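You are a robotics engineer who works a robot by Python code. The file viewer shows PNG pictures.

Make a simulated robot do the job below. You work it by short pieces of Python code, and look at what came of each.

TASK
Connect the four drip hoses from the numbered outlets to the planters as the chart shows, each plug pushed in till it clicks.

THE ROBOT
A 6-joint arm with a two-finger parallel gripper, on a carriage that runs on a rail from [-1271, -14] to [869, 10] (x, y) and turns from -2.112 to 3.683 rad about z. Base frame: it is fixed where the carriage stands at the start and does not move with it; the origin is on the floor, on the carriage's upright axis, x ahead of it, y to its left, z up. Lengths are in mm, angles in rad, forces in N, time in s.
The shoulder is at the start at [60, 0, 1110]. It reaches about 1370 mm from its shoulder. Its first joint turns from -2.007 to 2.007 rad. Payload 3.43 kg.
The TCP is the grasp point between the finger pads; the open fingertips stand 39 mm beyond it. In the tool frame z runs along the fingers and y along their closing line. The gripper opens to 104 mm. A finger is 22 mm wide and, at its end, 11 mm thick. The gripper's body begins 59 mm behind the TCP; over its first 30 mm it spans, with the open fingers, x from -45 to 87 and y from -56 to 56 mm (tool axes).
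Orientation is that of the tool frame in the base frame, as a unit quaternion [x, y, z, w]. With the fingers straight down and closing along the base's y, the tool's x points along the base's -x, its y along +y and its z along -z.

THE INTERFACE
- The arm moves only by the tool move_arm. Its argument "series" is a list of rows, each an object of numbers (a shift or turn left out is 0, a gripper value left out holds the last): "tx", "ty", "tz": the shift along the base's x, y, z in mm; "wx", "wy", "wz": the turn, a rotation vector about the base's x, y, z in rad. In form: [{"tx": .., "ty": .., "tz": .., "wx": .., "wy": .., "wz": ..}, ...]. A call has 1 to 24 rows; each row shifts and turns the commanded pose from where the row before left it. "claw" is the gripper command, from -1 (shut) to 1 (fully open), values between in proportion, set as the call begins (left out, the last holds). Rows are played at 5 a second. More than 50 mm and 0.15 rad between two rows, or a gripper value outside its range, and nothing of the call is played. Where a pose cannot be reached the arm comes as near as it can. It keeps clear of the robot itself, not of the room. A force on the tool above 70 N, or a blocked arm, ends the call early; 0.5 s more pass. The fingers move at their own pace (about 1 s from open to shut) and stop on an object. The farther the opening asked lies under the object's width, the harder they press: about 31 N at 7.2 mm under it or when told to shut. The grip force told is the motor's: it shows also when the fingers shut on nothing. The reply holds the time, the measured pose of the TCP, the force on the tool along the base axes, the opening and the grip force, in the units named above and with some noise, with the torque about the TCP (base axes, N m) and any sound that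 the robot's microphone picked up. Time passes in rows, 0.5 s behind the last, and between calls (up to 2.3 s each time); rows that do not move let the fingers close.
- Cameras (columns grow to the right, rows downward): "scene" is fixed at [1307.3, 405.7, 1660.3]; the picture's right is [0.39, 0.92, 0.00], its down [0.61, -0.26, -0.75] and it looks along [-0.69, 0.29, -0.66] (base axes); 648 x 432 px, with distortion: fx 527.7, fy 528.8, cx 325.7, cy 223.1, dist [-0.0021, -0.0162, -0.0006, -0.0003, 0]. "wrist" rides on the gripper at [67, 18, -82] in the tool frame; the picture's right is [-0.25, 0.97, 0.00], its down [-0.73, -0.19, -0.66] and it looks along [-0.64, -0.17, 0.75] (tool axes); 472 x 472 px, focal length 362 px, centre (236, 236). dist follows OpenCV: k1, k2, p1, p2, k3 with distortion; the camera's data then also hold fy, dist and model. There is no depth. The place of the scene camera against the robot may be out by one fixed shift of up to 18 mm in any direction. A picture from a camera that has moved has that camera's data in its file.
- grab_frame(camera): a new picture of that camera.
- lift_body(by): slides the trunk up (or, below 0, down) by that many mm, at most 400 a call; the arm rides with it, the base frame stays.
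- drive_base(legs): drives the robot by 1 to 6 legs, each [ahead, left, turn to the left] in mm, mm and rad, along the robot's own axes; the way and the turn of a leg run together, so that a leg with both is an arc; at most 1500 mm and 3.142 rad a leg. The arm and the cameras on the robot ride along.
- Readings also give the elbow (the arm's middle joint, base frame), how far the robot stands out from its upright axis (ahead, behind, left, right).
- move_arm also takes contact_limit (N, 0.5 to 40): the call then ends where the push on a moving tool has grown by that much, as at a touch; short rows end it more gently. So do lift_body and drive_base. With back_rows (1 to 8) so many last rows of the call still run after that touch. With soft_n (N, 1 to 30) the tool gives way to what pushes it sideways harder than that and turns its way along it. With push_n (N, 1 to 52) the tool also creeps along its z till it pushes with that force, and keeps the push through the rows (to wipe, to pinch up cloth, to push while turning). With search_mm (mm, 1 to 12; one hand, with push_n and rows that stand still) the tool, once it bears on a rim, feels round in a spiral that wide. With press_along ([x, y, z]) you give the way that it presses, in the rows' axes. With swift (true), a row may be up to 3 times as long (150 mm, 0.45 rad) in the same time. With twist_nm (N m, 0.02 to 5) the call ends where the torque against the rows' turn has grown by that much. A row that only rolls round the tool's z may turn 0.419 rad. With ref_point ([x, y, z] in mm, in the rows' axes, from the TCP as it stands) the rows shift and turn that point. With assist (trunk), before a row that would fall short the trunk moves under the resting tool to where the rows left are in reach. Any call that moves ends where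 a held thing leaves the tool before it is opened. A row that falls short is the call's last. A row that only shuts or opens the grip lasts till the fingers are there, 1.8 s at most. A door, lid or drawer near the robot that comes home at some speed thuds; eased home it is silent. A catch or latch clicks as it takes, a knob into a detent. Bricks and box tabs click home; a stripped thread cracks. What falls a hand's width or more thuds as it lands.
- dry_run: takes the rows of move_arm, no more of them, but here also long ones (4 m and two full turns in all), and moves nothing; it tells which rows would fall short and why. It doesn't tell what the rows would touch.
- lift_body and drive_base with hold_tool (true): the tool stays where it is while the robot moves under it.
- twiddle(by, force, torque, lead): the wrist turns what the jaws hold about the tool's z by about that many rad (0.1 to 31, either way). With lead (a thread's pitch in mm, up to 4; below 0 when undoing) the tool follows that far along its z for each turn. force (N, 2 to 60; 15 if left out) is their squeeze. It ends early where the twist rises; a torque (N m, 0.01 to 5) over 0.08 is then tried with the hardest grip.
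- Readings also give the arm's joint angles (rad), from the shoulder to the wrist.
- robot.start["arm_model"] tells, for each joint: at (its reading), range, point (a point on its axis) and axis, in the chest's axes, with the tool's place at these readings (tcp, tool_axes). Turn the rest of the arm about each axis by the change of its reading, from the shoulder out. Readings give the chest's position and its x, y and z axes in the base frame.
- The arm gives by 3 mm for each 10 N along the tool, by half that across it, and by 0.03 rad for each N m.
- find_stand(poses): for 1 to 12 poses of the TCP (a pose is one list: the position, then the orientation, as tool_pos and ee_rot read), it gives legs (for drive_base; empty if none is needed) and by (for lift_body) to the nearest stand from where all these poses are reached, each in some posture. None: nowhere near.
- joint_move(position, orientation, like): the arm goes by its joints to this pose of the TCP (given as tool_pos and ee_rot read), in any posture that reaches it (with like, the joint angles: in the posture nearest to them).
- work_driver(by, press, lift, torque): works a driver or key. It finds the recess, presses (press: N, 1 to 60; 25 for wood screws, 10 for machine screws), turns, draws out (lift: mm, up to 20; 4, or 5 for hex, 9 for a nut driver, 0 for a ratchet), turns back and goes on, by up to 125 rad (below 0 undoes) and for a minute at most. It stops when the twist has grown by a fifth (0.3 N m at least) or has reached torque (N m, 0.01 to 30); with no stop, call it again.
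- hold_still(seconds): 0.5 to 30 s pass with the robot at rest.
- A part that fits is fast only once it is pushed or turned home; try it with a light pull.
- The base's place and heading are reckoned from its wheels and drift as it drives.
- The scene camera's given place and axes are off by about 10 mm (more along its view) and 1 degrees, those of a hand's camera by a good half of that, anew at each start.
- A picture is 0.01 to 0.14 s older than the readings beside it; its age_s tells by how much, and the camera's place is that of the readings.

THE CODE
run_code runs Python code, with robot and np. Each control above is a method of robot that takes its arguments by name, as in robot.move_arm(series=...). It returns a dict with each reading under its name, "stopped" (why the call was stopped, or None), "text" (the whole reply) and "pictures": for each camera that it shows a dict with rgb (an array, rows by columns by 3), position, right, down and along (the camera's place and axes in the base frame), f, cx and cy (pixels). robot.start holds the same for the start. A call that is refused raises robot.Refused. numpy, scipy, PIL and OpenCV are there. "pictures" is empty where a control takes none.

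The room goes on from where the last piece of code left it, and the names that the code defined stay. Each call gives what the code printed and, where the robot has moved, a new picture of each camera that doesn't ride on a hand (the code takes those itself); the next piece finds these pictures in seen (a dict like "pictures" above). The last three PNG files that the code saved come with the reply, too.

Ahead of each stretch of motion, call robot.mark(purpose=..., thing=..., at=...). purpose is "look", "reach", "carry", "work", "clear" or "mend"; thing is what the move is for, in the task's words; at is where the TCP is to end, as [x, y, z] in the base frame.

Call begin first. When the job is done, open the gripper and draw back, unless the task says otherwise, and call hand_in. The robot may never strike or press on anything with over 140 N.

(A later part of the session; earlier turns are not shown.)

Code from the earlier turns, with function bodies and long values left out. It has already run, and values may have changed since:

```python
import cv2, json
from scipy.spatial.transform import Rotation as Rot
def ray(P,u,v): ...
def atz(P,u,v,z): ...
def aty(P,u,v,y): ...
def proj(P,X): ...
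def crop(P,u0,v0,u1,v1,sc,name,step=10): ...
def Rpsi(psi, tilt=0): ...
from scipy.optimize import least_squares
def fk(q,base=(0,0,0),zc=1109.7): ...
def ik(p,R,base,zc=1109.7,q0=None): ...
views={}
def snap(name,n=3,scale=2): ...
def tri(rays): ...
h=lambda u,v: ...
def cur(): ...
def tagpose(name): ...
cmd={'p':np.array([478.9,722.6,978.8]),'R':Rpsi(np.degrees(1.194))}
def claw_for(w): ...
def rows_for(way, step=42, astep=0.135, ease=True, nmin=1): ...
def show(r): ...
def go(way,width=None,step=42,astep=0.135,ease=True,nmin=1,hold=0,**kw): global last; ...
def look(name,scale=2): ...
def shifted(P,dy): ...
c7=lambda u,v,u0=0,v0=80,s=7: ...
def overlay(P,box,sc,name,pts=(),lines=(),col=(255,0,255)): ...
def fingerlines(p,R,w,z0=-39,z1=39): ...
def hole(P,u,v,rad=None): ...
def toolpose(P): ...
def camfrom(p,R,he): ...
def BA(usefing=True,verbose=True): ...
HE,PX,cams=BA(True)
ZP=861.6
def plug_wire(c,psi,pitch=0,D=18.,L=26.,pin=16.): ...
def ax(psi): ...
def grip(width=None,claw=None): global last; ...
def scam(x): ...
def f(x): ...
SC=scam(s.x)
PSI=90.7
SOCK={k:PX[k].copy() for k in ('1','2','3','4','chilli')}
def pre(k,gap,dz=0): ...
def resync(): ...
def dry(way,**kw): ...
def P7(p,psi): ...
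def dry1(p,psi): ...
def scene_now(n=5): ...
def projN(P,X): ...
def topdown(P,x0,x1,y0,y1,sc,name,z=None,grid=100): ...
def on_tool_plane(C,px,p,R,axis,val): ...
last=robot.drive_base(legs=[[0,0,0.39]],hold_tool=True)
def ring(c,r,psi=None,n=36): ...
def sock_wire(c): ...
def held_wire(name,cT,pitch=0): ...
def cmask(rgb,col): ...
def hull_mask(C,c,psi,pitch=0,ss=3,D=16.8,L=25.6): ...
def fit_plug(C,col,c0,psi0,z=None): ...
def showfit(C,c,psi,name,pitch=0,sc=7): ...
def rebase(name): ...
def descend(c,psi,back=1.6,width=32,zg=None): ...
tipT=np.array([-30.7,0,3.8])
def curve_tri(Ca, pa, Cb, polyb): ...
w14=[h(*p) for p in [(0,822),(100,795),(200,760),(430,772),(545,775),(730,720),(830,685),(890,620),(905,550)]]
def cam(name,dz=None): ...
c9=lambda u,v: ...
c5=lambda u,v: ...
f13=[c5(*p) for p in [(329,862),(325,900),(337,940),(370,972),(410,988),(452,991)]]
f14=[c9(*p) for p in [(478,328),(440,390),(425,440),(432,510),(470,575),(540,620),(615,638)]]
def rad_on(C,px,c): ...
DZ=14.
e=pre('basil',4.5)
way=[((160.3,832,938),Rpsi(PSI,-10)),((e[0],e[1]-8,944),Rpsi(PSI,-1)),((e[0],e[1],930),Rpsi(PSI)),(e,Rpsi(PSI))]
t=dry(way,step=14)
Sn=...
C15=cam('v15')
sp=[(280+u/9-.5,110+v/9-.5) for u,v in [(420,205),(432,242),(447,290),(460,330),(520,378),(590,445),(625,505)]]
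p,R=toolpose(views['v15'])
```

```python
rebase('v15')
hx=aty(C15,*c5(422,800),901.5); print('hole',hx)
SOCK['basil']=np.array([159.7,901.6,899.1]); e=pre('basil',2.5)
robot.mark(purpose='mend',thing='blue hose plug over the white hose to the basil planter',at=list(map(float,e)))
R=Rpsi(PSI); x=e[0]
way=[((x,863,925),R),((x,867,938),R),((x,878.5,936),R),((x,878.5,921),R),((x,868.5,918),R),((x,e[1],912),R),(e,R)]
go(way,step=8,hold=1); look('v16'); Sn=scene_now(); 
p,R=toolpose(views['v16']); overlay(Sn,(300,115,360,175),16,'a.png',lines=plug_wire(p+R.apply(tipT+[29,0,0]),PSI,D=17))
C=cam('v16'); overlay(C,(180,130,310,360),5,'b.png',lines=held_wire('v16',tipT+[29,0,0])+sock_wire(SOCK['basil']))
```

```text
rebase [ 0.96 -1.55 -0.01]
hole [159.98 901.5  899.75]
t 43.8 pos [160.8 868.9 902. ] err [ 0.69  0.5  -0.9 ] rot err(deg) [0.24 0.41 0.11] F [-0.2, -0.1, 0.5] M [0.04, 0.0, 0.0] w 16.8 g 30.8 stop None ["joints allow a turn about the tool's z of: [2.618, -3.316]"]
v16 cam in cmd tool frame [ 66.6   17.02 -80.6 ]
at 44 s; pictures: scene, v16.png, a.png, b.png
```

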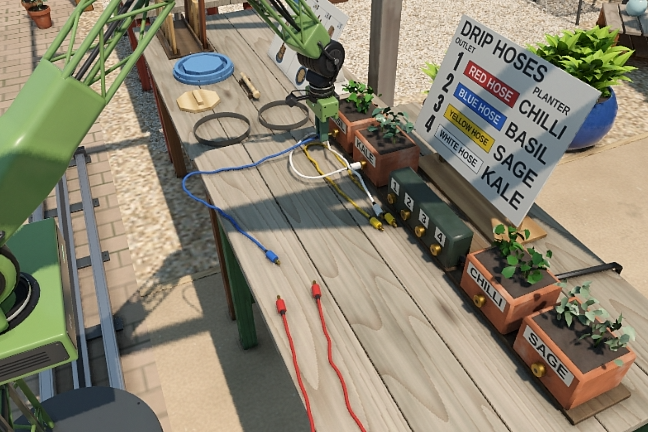

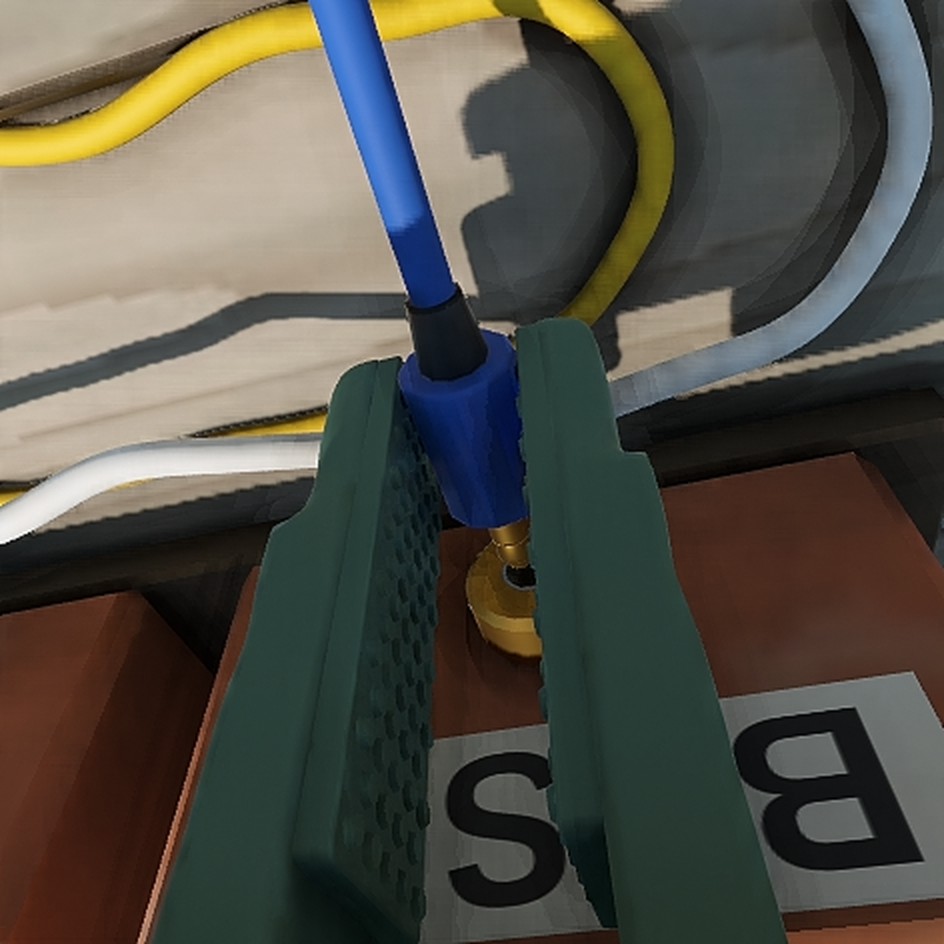

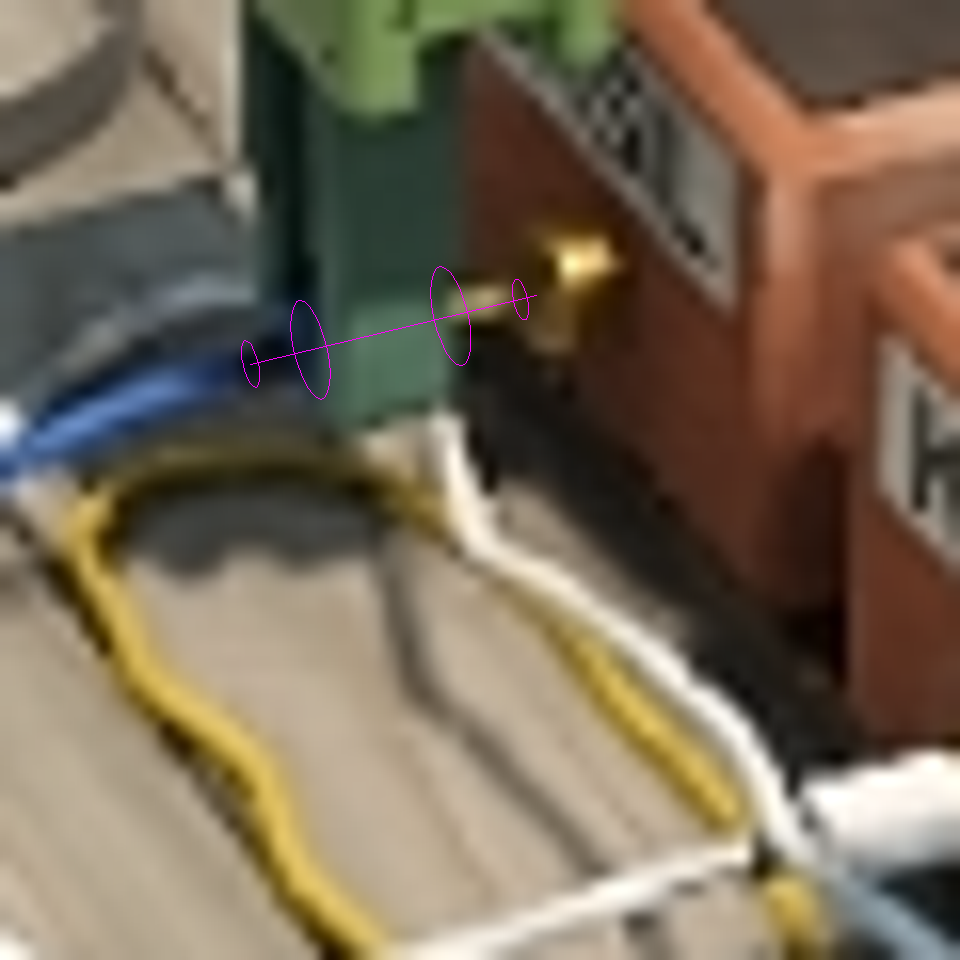

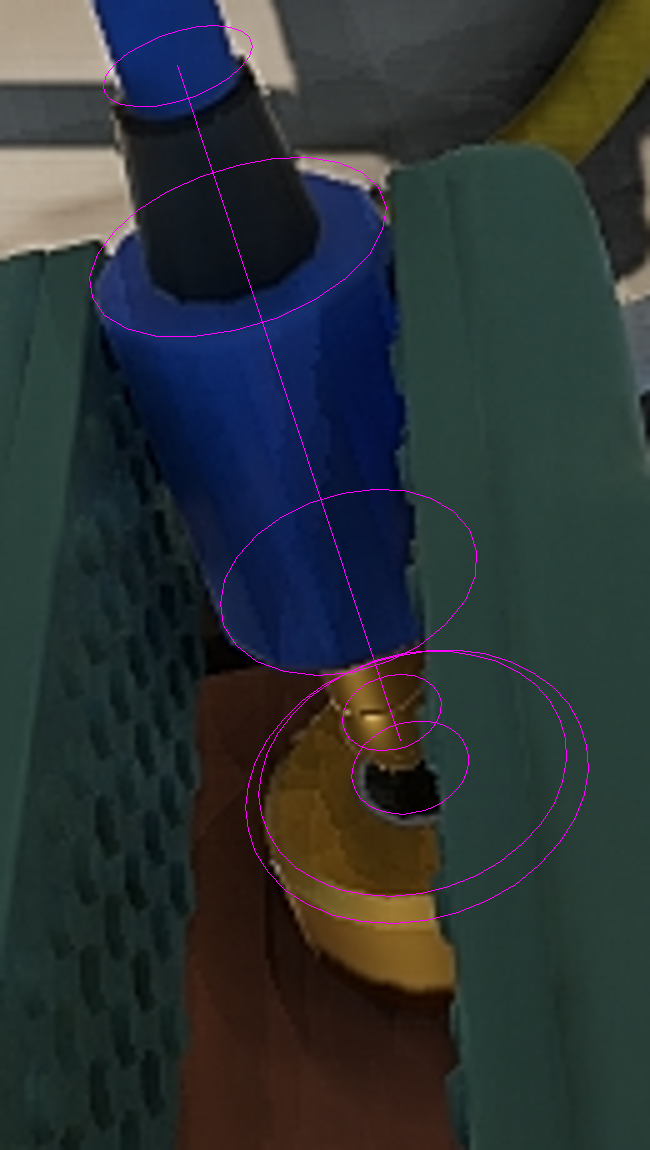

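```python
rebase('v16'); SOCK['basil']=np.array([159.3,901.6,899.3])
def press(k,over=4.,limit=30,R=None):
    R=Rpsi(PSI) if R is None else R
    a=pre(k,0.5); b=pre(k,-16-over)
    way=[(a,R),(b,R)] if (a-cmd['p'])[1]>0.5 else [(b,R)]
    return go(way,step=3.5,ease=False,contact_limit=limit,hold=2)
robot.mark(purpose='work',thing='blue hose plug into the basil planter',at=list(map(float,pre('basil',-16))))
press('basil'); look('v17');
```

```text
rebase [ 0.25  0.65 -1.05]
t 45.8 pos [159.7 887.7 901.2] err [ 0.27 -3.2  -1.9 ] rot err(deg) [-0.24  0.24  0.11] F [0.8, -9.7, -3.1] M [-0.18, -0.02, 0.0] w 16.8 g 30.5 stop None ['mean force: [1.13, -9.16, -2.21]', "joints allow a turn about the tool's z of: [2.618, -3.316]", 'heard: snap']
v17 cam in cmd tool frame [ 69.19  17.28 -80.9 ]
at 46 s; pictures: scene, v17.png
```

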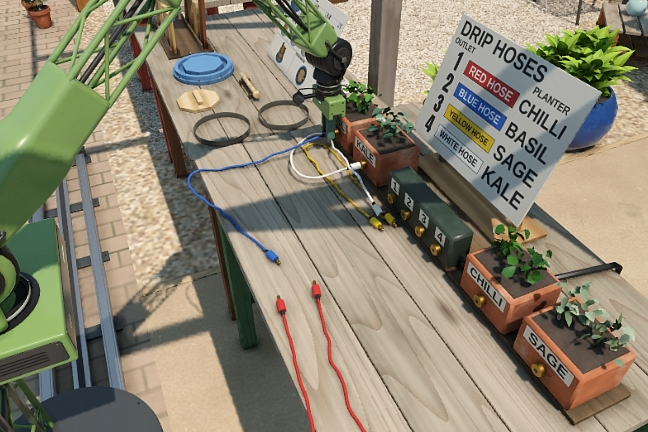

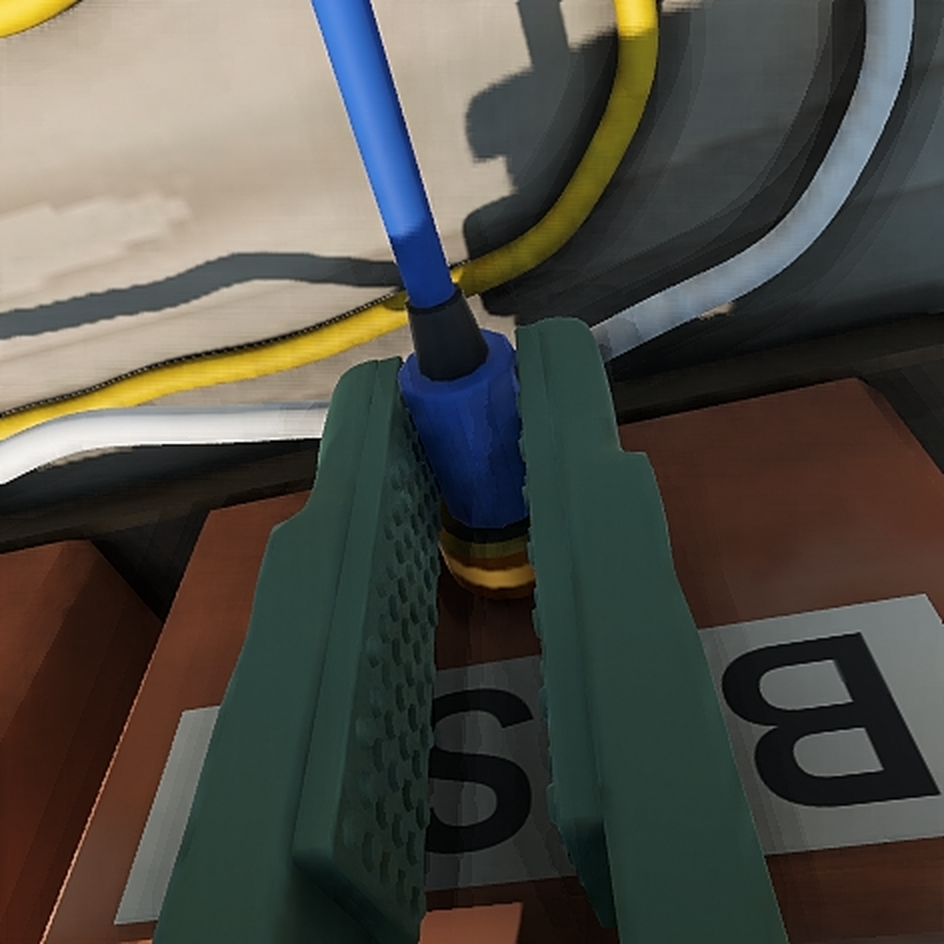

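```python
def pull(target=4.5):
    import re
    m=re.search(r'mean force: \[([^\]]*)\]',last['text']); F=-float(m.group(1).split(',')[1]) if m else -last['contact_force'][1]
    go([(cmd['p']-(F+target)*0.32*ax(PSI),cmd['R'])],step=3.2,ease=False,hold=2)
    return last['contact_force'][1]
robot.mark(purpose='work',thing='blue hose plug in the basil planter, light pull',at=[159.5,886.5,903.])
f=pull()
if f>1.5:
    robot.mark(purpose='clear',thing='blue hose plug in the basil planter',at=[215,770,985])
    grip(width=34); p0=cmd['p'].copy()
    way=[(p0+[0,-3,35],Rpsi(PSI)),((180,835,975),Rpsi(95)),((215,770,985),Rpsi(102))]
    t=dry(way); print(t)
    if 'every row' in t:
        go(way)
        robot.mark(purpose='reach',thing='red hose plug',at=[640,654,930])
        last=robot.drive_base(legs=[[0,0,-0.23]]); show(last); print(last['robot x, y, heading'],last['joint angles']); resync()
        look('v18'); Sn=scene_now(); crop(Sn,280,110,410,245,9,'a.png')
```

```text
t 46.7 pos [159.6 887.6 901.1] err [ 0.12  1.07 -2.  ] rot err(deg) [ 0.24  0.41 -0.05] F [2.6, 7.0, -5.6] M [0.0, -0.04, -0.04] w 16.8 g 31.1 stop None ['mean force: [1.52, 6.47, -6.03]', "joints allow a turn about the tool's z of: [2.618, -3.316]"]
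t 48.1 pos [159.8 887.6 901.1] err [ 0.32  1.07 -2.  ] rot err(deg) [0.16 0.49 0.03] F [0.2, -0.9, 0.7] M [0.01, 0.03, -0.02] w 34.3 g 0.1 stop None ['mean force: [0.29, -0.06, -0.24]', "joints allow a turn about the tool's z of: [2.618, -3.316]"]
every row is in reach
t 49.8 pos [215.5 768.8 986.2] err [ 0.5 -1.2  1.2] rot err(deg) [0.14 0.18 0.02] F [0.5, -0.2, -0.4] M [-0.06, 0.03, 0.0] w 34.3 g 0.0 stop None ["joints allow a turn about the tool's z of: [2.793, -3.142]"]
t 51.1 pos [395.4 806.  985.6] err [180.4  36.    0.6] rot err(deg) [  0.06   0.25 -13.13] F [0.4, -0.9, -0.3] M [-0.01, 0.02, -0.02] w 34.3 g 0.2 stop None []
[462.6, 1.2, 1.361] [-0.321, 0.609, 0.0, 1.888, 0.005, 0.642, 0.126]
resync [395.4 806.  985.6] 88.86529983101707
v18 cam in cmd tool frame [ 66.94  16.28 -81.4 ]
at 51 s; pictures: scene, v18.png, a.png
```

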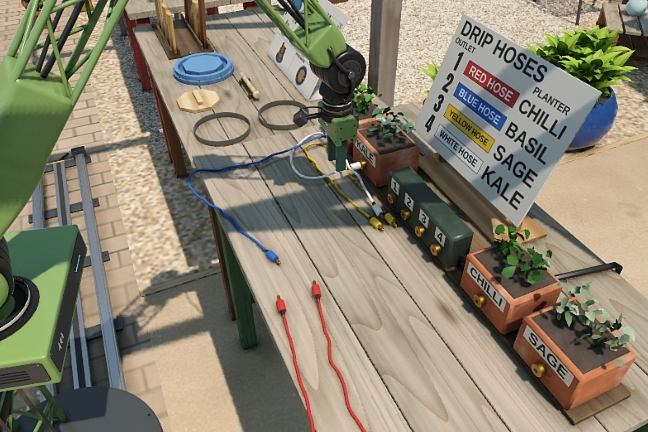

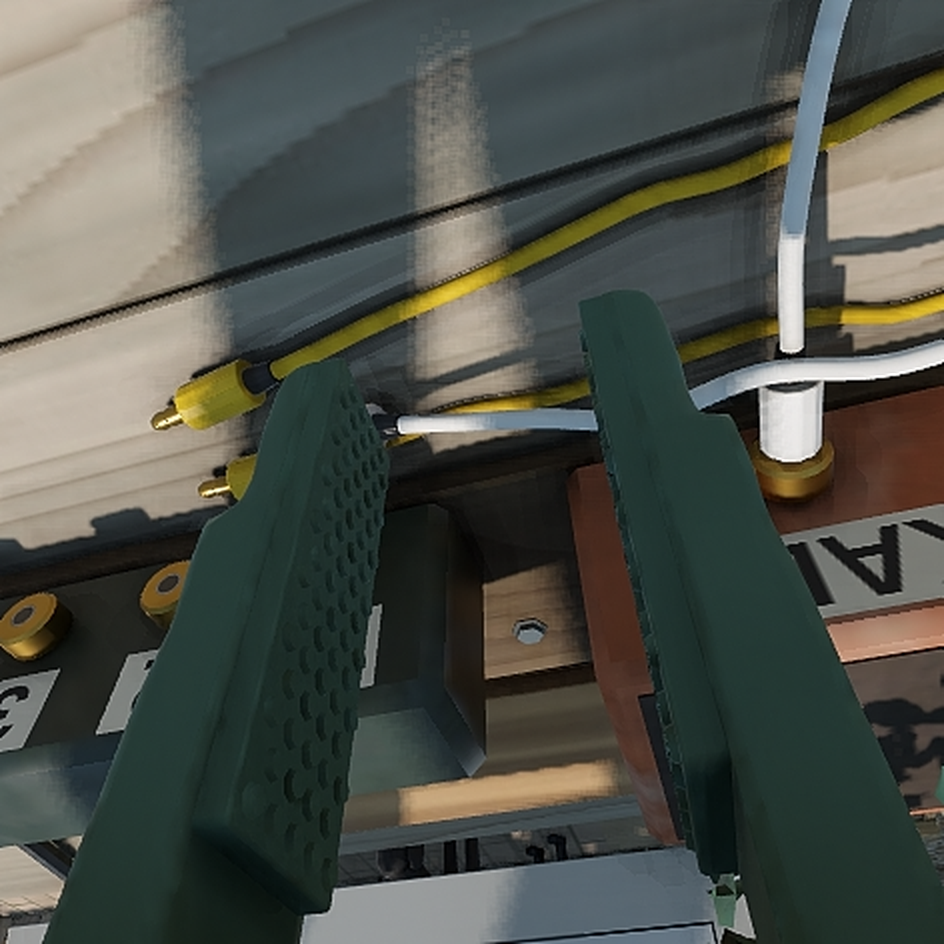

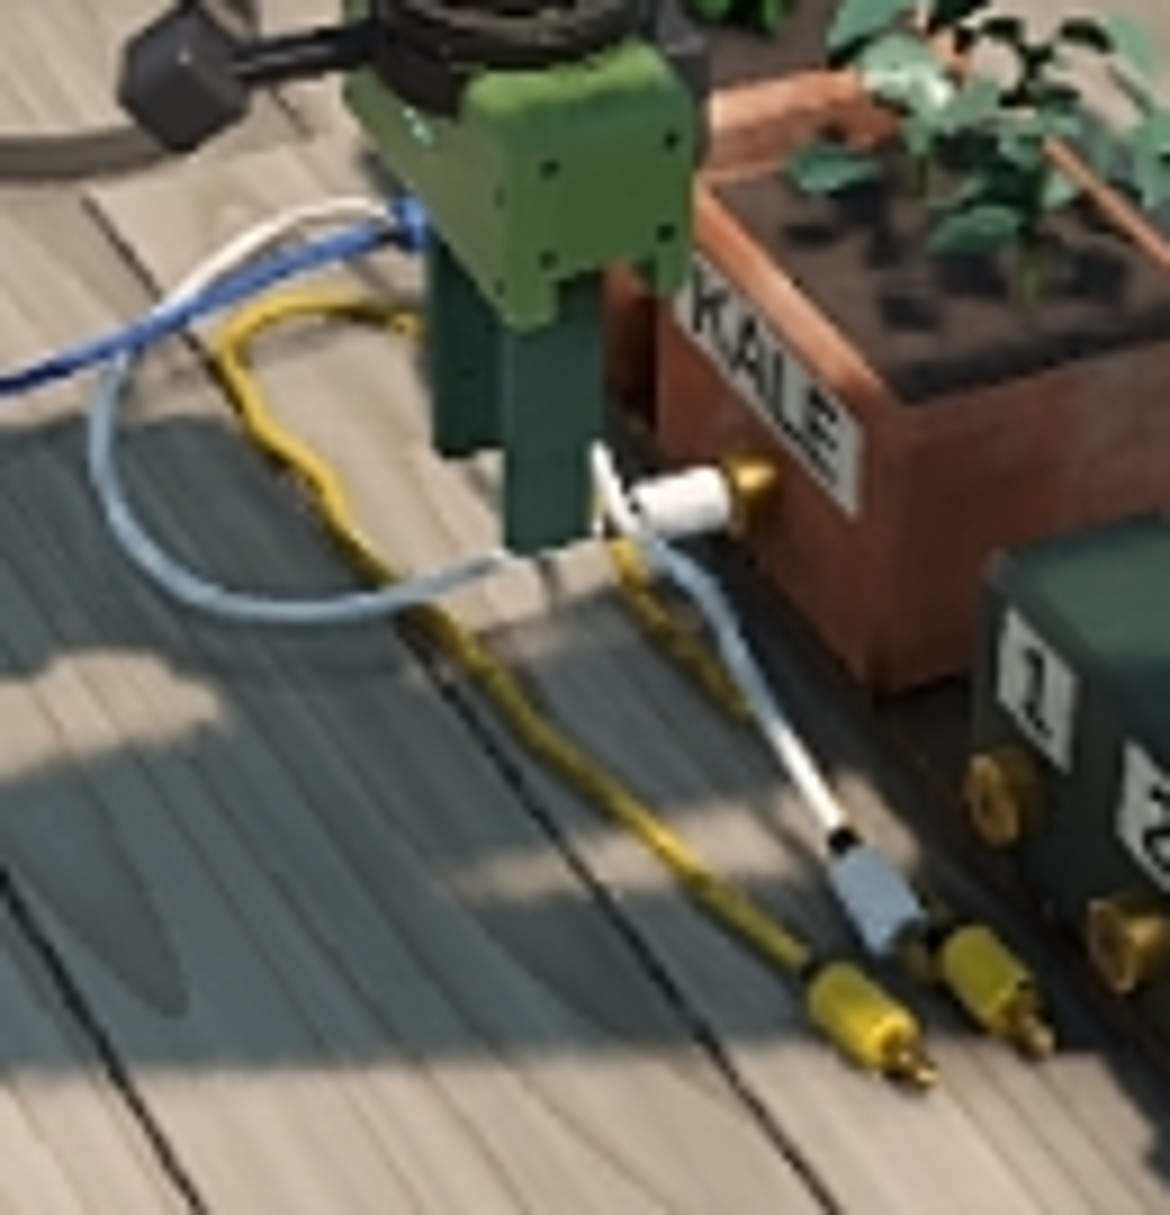

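```python
C=cam('v18')
q=hole(views['v18'],*h(23,618)); print('outlet3',atz(C,*q,898.4),aty(C,*q,906.5),SOCK['3'])
overlay(C,(350,150,450,270),9,'a.png',lines=plug_wire(SOCK['kale']-13*ax(PSI),PSI,D=17))
def predict(p,R,pts):
    Cc=camfrom(np.array(p,float)+R.apply([0,0,DZ])+[0,0,DZ],R,HE); return [((proj(Cc,X)+.5)*2).round() for X in pts]
cl=[(445,882,872),(485,875,860),(500,895,862),(500,860,862)]
for p,a in [((500,770,965),115),((510,760,960),122),((520,750,960),130),((540,735,955),138),((470,790,965),105),((480,780,965),112)]:
    print(p,a,predict(p,Rpsi(a),cl))
```

```text
outlet3 [599.48 906.17 898.4 ] [599.93 906.5  898.05] [600.06 906.52 898.4 ]
(500, 770, 965) 115 [array([573., 541.]), array([463., 489.]), array([414., 527.]), array([426., 454.])]
(510, 760, 960) 122 [array([547., 582.]), array([446., 522.]), array([392., 554.]), array([415., 487.])]
(520, 750, 960) 130 [array([506., 609.]), array([415., 543.]), array([358., 569.]), array([391., 507.])]
(540, 735, 955) 138 [array([472., 658.]), array([393., 588.]), array([333., 607.]), array([376., 555.])]
(470, 790, 965) 105 [array([551., 482.]), array([428., 442.]), array([387., 491.]), array([378., 409.])]
(480, 780, 965) 112 [array([540., 512.]), array([425., 462.]), array([377., 505.]), array([381., 426.])]
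at 51 s; pictures: a.png
```

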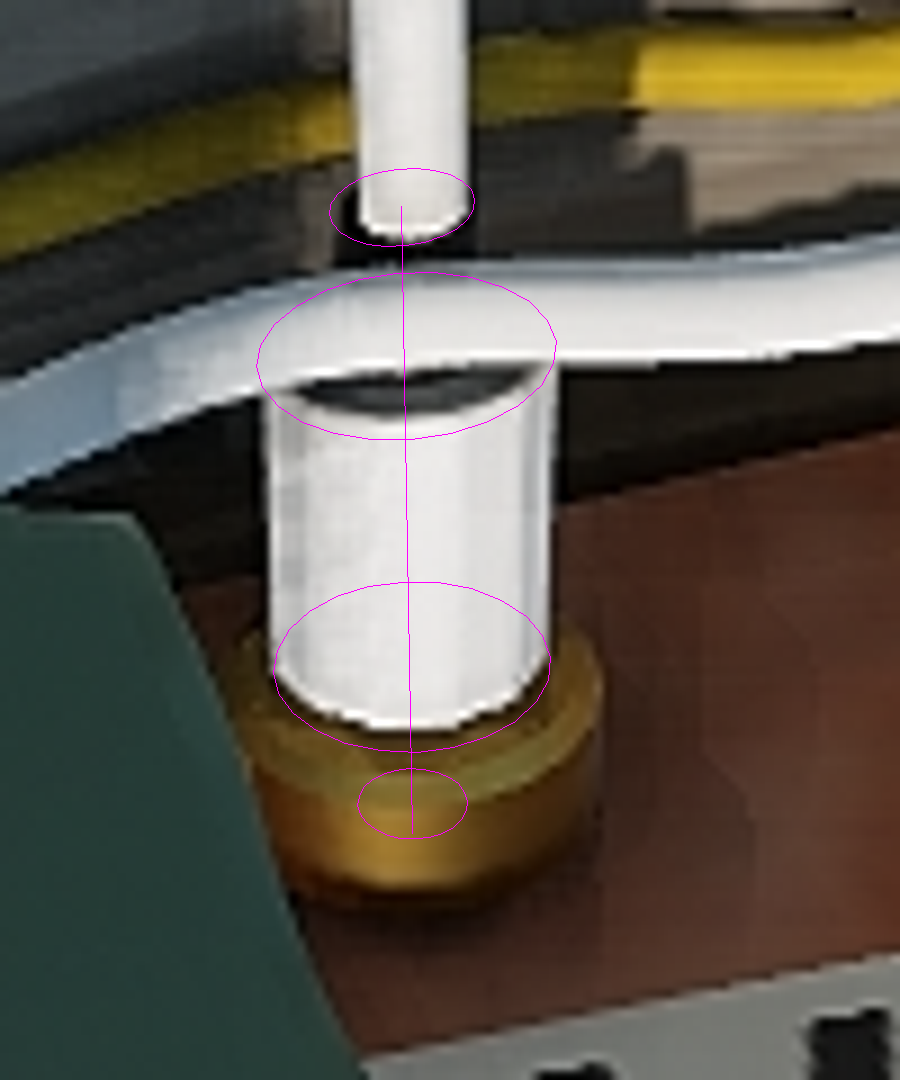

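```python
robot.mark(purpose='reach',thing='red hose plug',at=[640,654,930])
go([((503,766,964),Rpsi(117))]); look('v19',scale=3)
go([((600,690,950),Rpsi(152)),((640,653,930),Rpsi(168))]); look('v20')
C=cam('v20'); r2=fit_plug(C,'red',(637,655),168); print(r2); showfit(C,r2[0],r2[1],'a.png')
```

```text
t 52.5 pos [502.2 764.8 965.3] err [-0.8 -1.2  1.3] rot err(deg) [ 0.08  0.35 -0.18] F [-0.4, -0.6, -0.3] M [0.0, -0.02, -0.01] w 34.3 g 0.0 stop None ["joints allow a turn about the tool's z of: [3.491, -2.443]"]
v19 cam in cmd tool frame [ 67.54  16.79 -83.1 ]
t 54.5 pos [640.7 651.5 928.4] err [ 0.7 -1.5 -1.6] rot err(deg) [0.02 0.23 0.07] F [-0.5, 0.5, 0.9] M [-0.02, -0.03, -0.02] w 34.3 g 0.1 stop None ["joints allow a turn about the tool's z of: [4.538, -1.396]"]
v20 cam in cmd tool frame [ 68.66  17.61 -81.6 ]
(array([637.98, 652.78, 861.6 ]), np.float64(166.49793557263686), np.float64(0.03919621032198842))
at 55 s; pictures: scene, v19.png, v20.png, a.png
```

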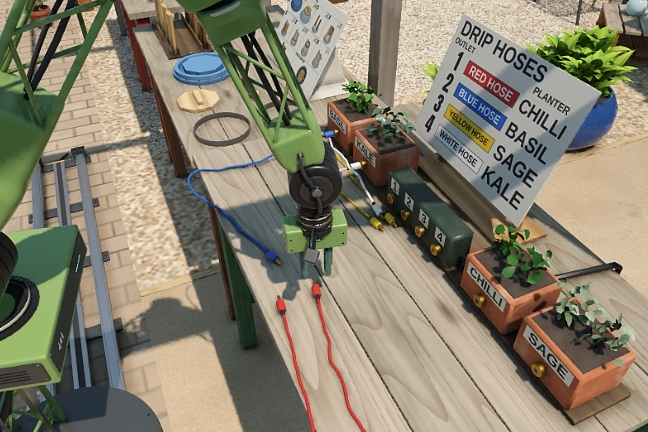

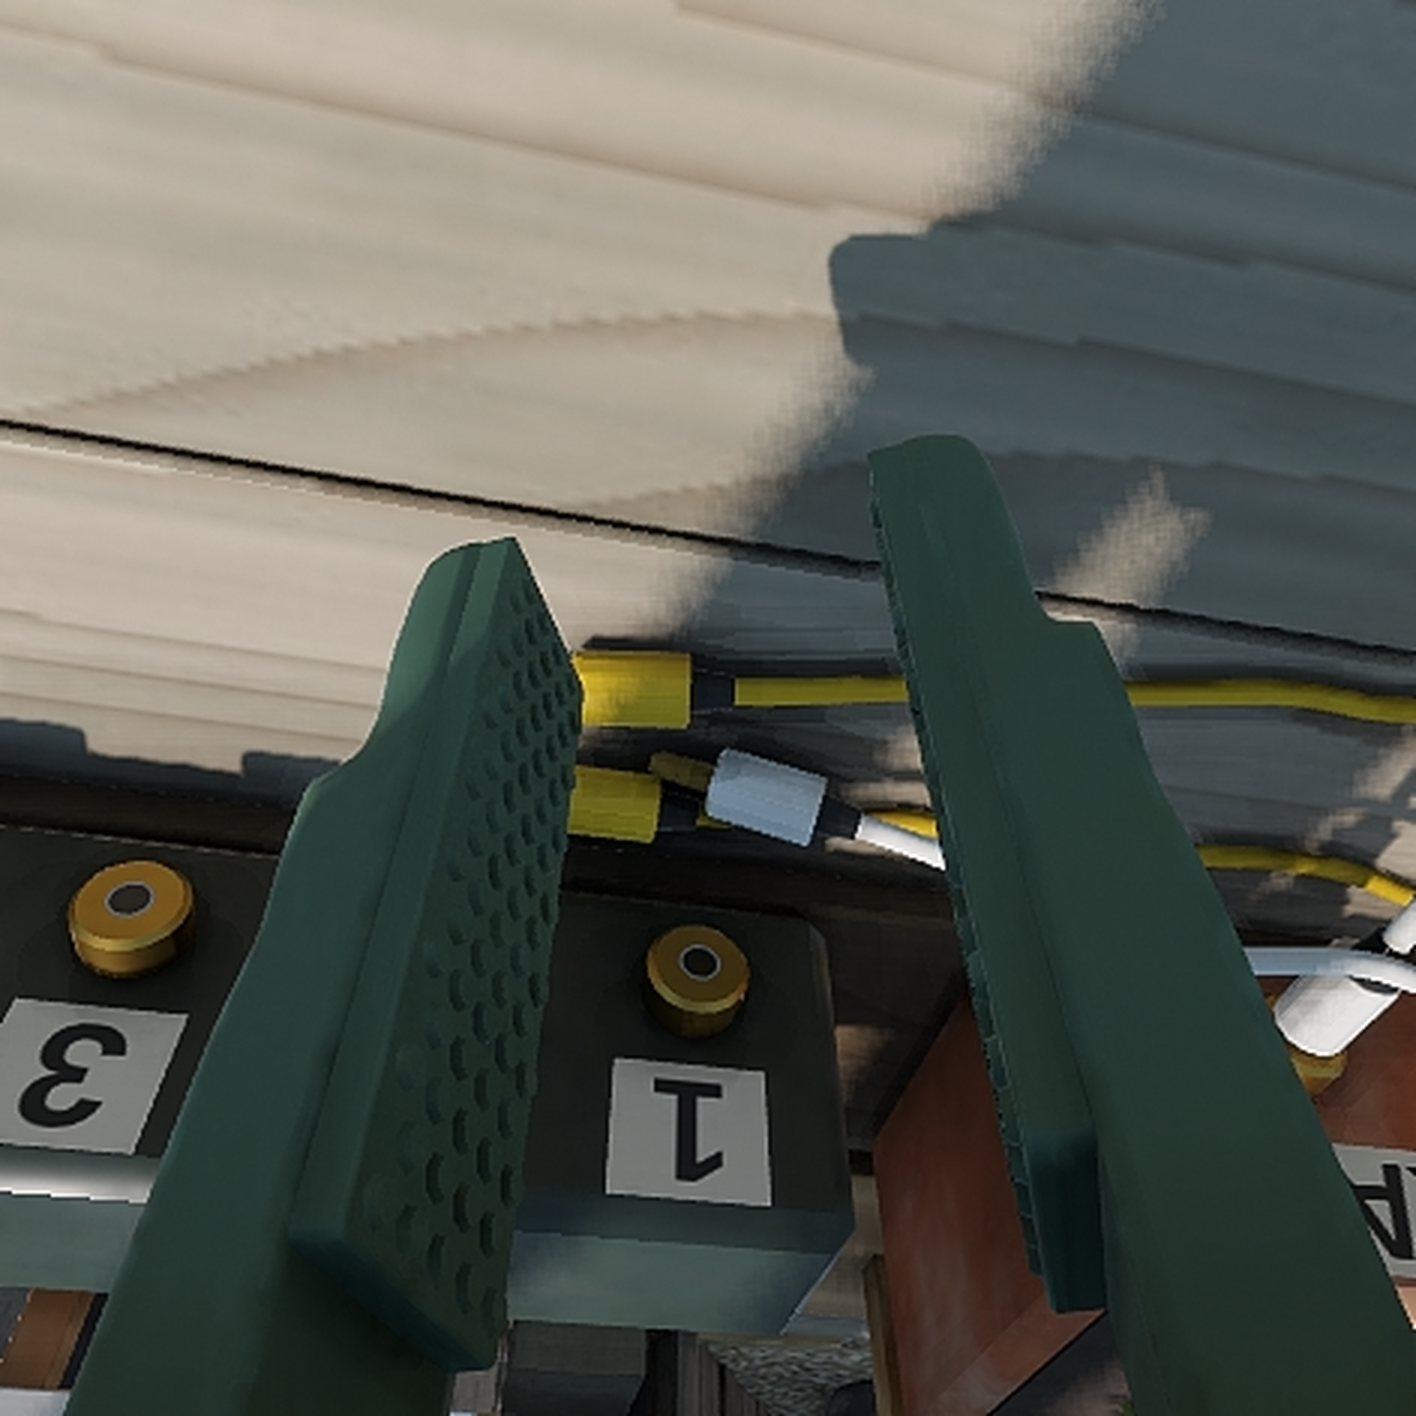

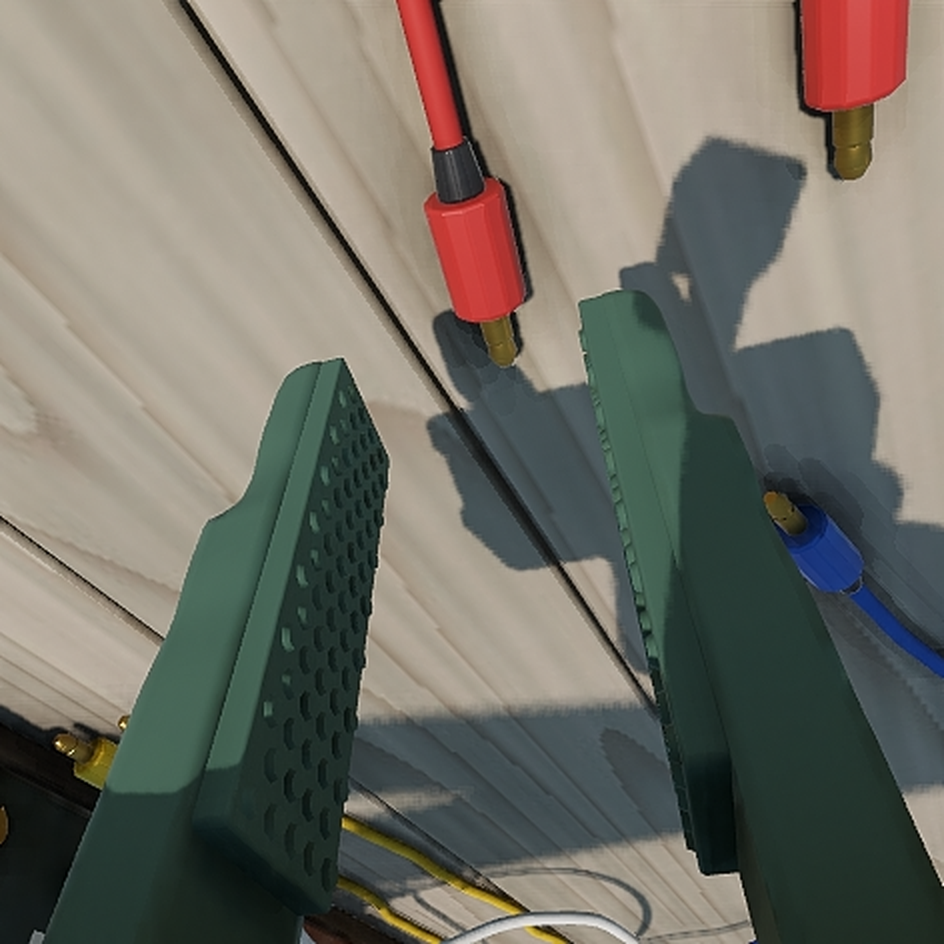

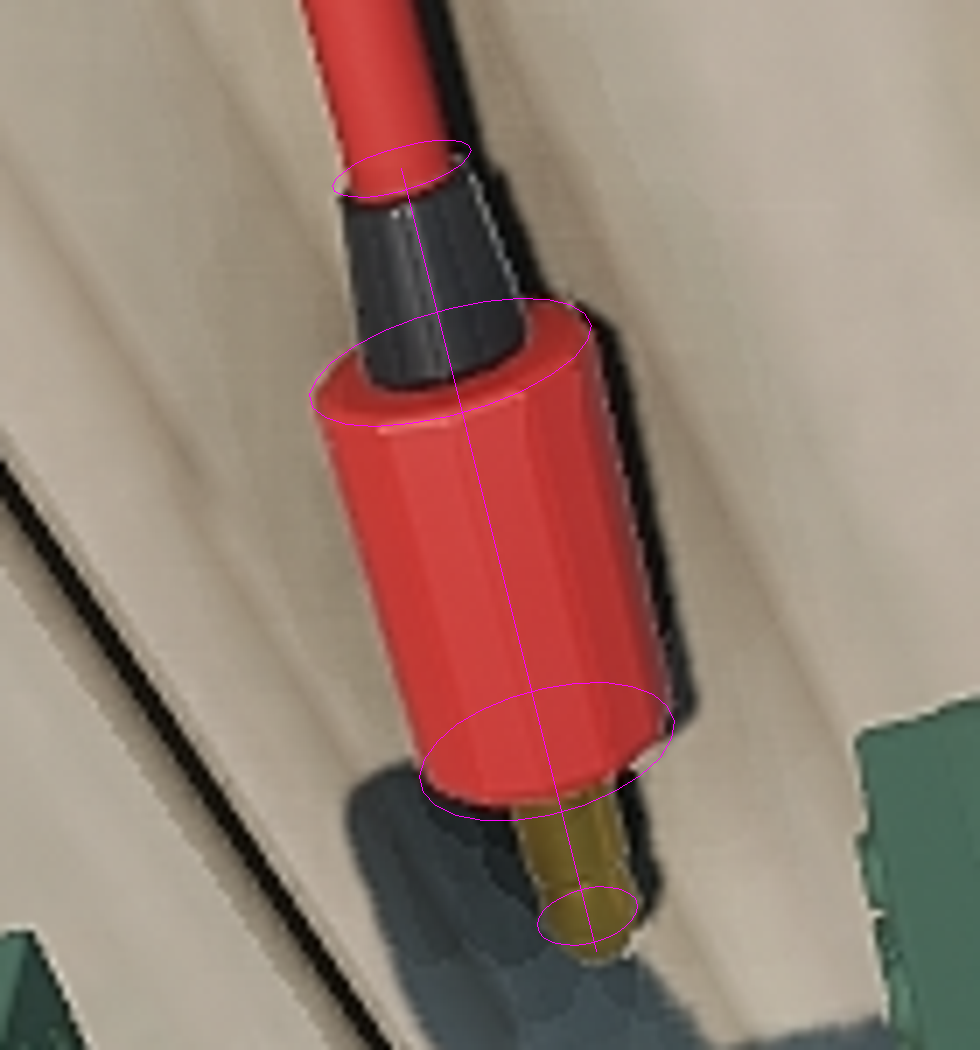

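```python
rebase('v20'); ZG=866.9
robot.mark(purpose='reach',thing='red hose plug',at=[639.5,652.4,ZG])
descend(r2[0],r2[1],back=1.2)
assert abs(last['contact_force'][2])<8
grip(claw=-1); look('v21')
assert 15<last['width']<18.5
def inhand(name,col):
    # plug centre in the tool frame: height from the table, x from the picture
    p,R=toolpose(views[name]); zT=p[2]-ZP; Ct=camfrom(np.zeros(3),Rot.identity(),HE)
    M=cmask(views[name]['rgb'],col); col_=M[:,238:246].mean(1)>.6; v=np.where(col_[200:290])[0].max()+200
    return zT,v
for n,c_ in (('v12','blue'),('v21','red')): print(inhand(n,c_))
zT,v=inhand('v21','red'); v0=inhand('v12','blue')[1]
zT=.5*(zT+(cmd['p'][2]-ZP)); xT=-30.7-((v-v0)*.31-0.657*(3.8-zT))/.73; tipT=np.array([xT,0,zT]); print(tipT)
SOCK['chilli']=np.array([815.,909.3,897.6]); e=pre('chilli',14)
robot.mark(purpose='carry',thing='red hose plug to the chilli planter',at=list(map(float,e)))
p0=cmd['p'].copy()
way=[(p0+[8,10,36],Rpsi(164)),((720,765,932),Rpsi(135)),((798,835,914),Rpsi(102)),(e,Rpsi(PSI))]
t=dry(way,step=34); print(t)
if 'every row' in t:
    go(way,step=34,hold=1); look('v22'); Sn=scene_now(); topdown(Sn,0,1100,430,1000,1.4,'a.png')
    C=cam('v22'); overlay(C,(180,130,310,360),5,'b.png',lines=held_wire('v22',tipT+[29,0,0])+sock_wire(SOCK['chilli']))
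```

```text
rebase [ 0.99 -0.97 -0.88]
t 56.1 pos [639.4 652.7 868.8] err [0.25 0.2  1.9 ] rot err(deg) [0.03 0.23 0.06] F [0.0, 0.0, -0.4] M [0.01, -0.01, 0.01] w 32.0 g 0.0 stop None ["joints allow a turn about the tool's z of: [4.538, -1.396]"]
t 56.8 pos [639.3 652.6 868.9] err [0.15 0.1  2.  ] rot err(deg) [0.03 0.23 0.18] F [0.0, 0.5, -0.5] M [0.01, 0.02, 0.02] w 16.8 g 30.3 stop None ['mean force: [-0.05, 0.0, -0.08]', "joints allow a turn about the tool's z of: [4.538, -1.396]"]
v21 cam in cmd tool frame [ 66.08  17.14 -83.2 ]
(np.float64(3.2764498211535056), np.int64(263))
(np.float64(7.0229037005443615), np.int64(253))
[-28.58   0.     6.16]
every row is in reach
t 59.8 pos [815.1 866.3 904.5] err [-0.42 -0.42  0.74] rot err(deg) [ 0.24  0.41 -0.05] F [-0.4, -0.2, 0.2] M [-0.01, 0.0, 0.0] w 17.3 g 30.8 stop None ["joints allow a turn about the tool's z of: [3.316, -2.443]"]
v22 cam in cmd tool frame [ 65.84  15.53 -82.94]
at 60 s; pictures: scene, v22.png, a.png, b.png
```

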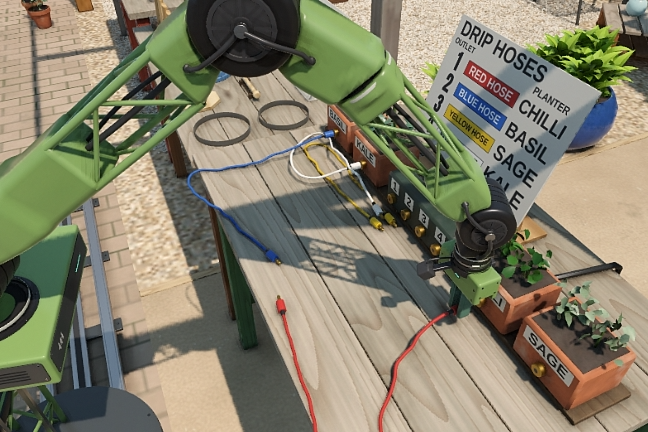

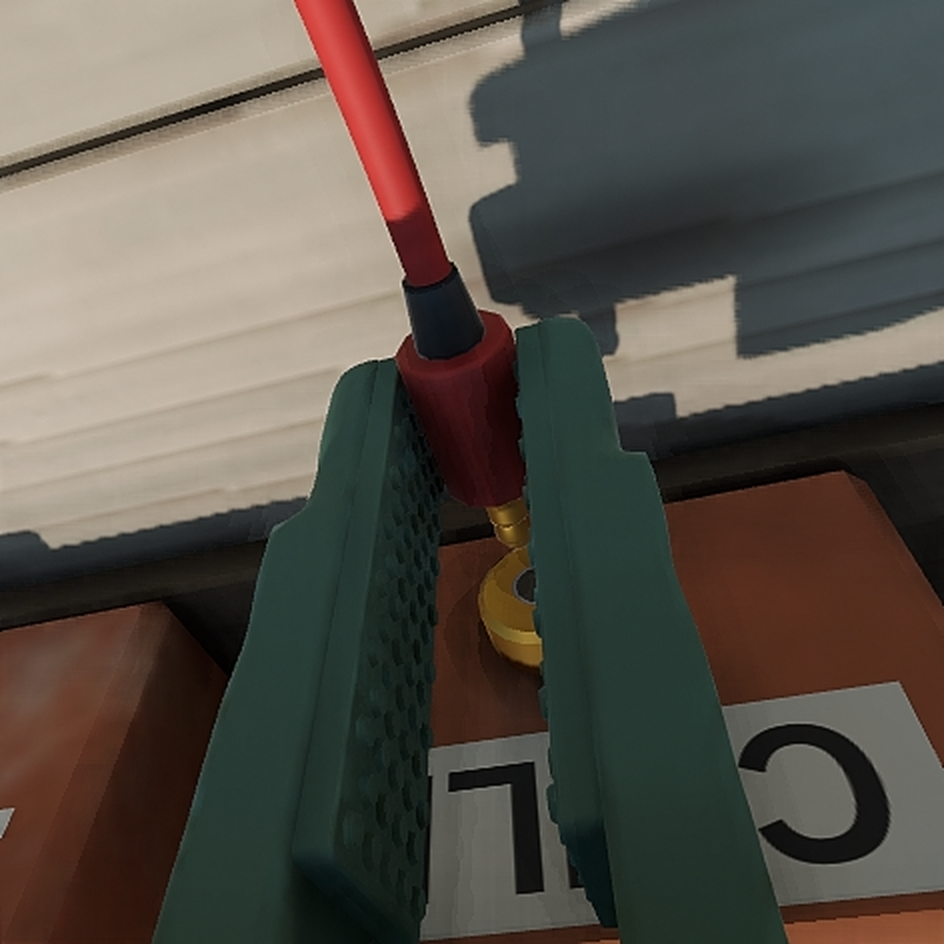

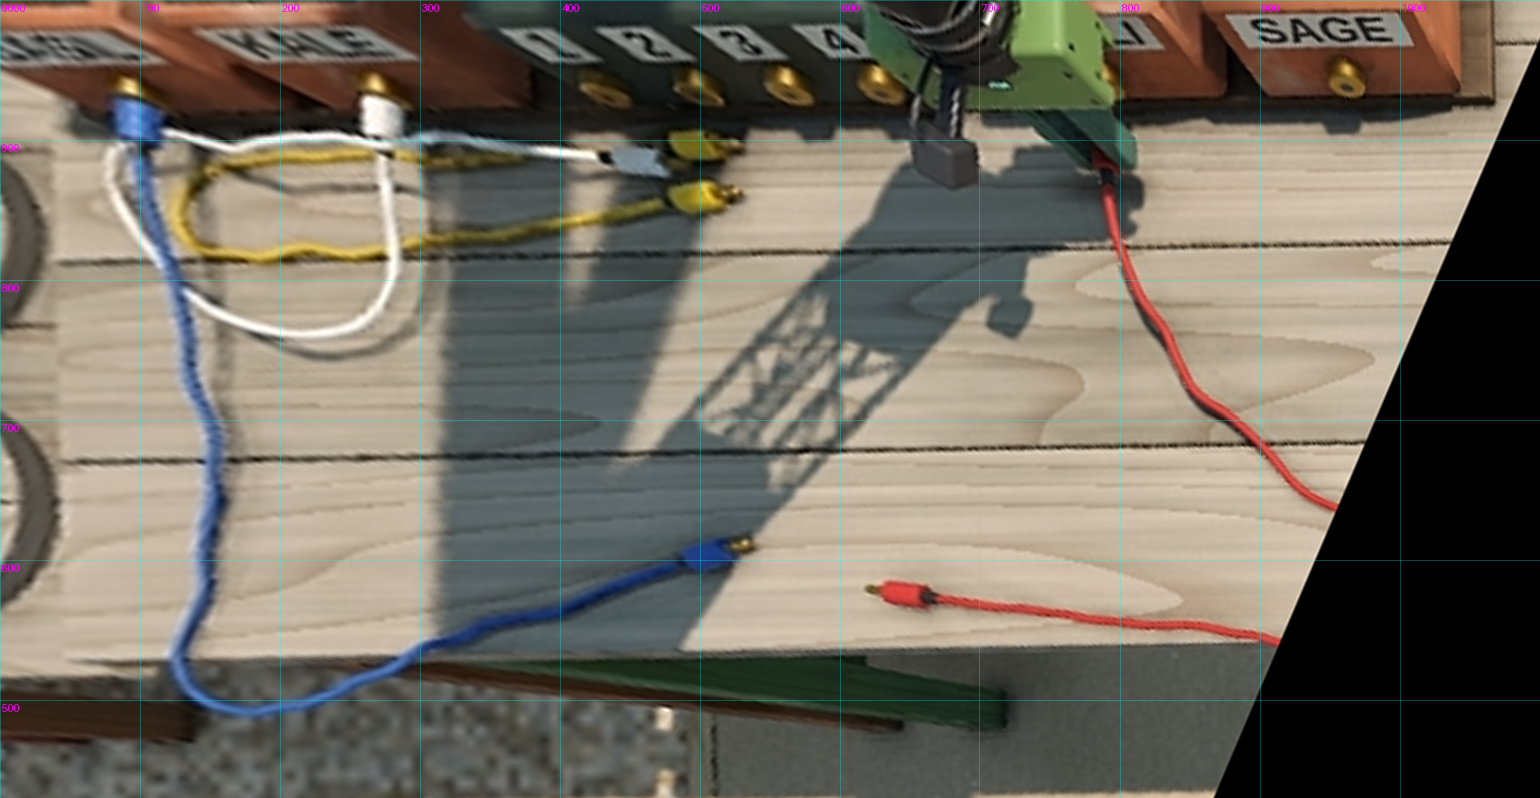

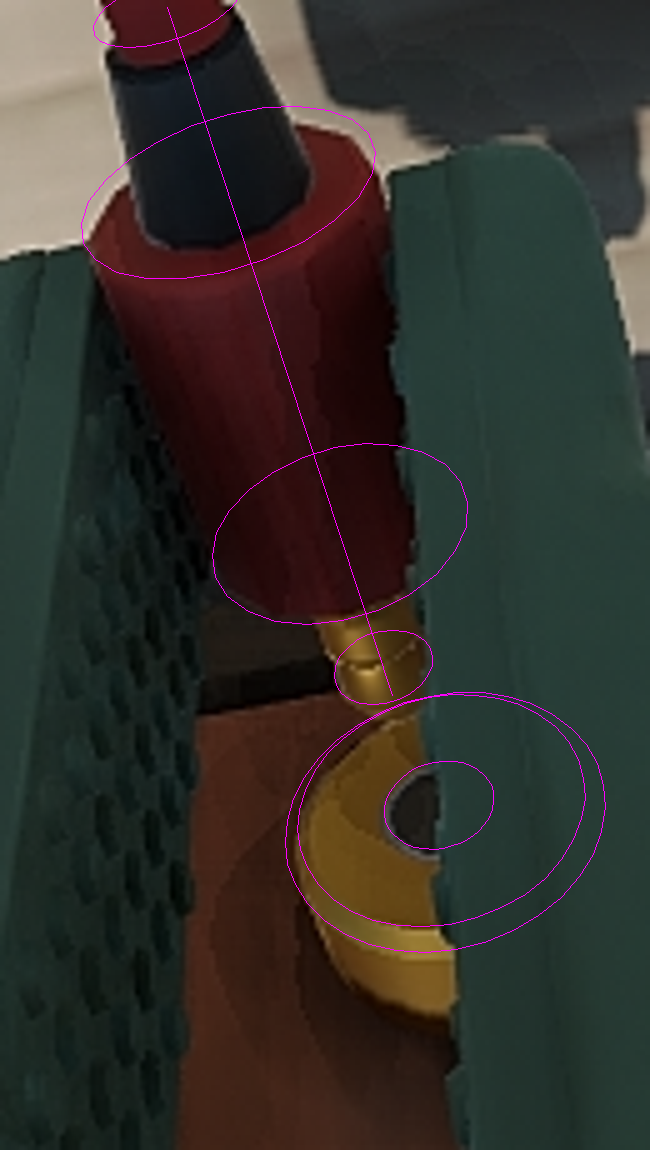

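```python
rebase('v22'); tipT=np.array([-29.,0,6.7]); SOCK['chilli']=np.array([814.9,909.8,897.8])
robot.mark(purpose='work',thing='red hose plug into the chilli planter',at=list(map(float,pre('chilli',-16))))
press('chilli'); look('v23');
```

```text
rebase [0.56 0.5  0.9 ]
t 62.3 pos [814.2 894.  906.7] err [-0.81 -6.8   2.2 ] rot err(deg) [ 1.71 -1.04  0.11] F [-4.8, -0.2, 7.4] M [0.26, 0.08, 0.1] w 16.6 g 30.8 stop stopped in row 10: the force on the tool changed by as much as was asked; the commanded pose now lies on the row's line, as far along as the tool got ["joints allow a turn about the tool's z of: [3.316, -2.618]", 'heard: snap', "stopped in row 10: the force on the tool changed by as much as was asked; the commanded pose now lies on the row's line, as far along as the tool got"]
v23 cam in cmd tool frame [ 75.9   19.37 -81.13]
at 62 s; pictures: scene, v23.png
```

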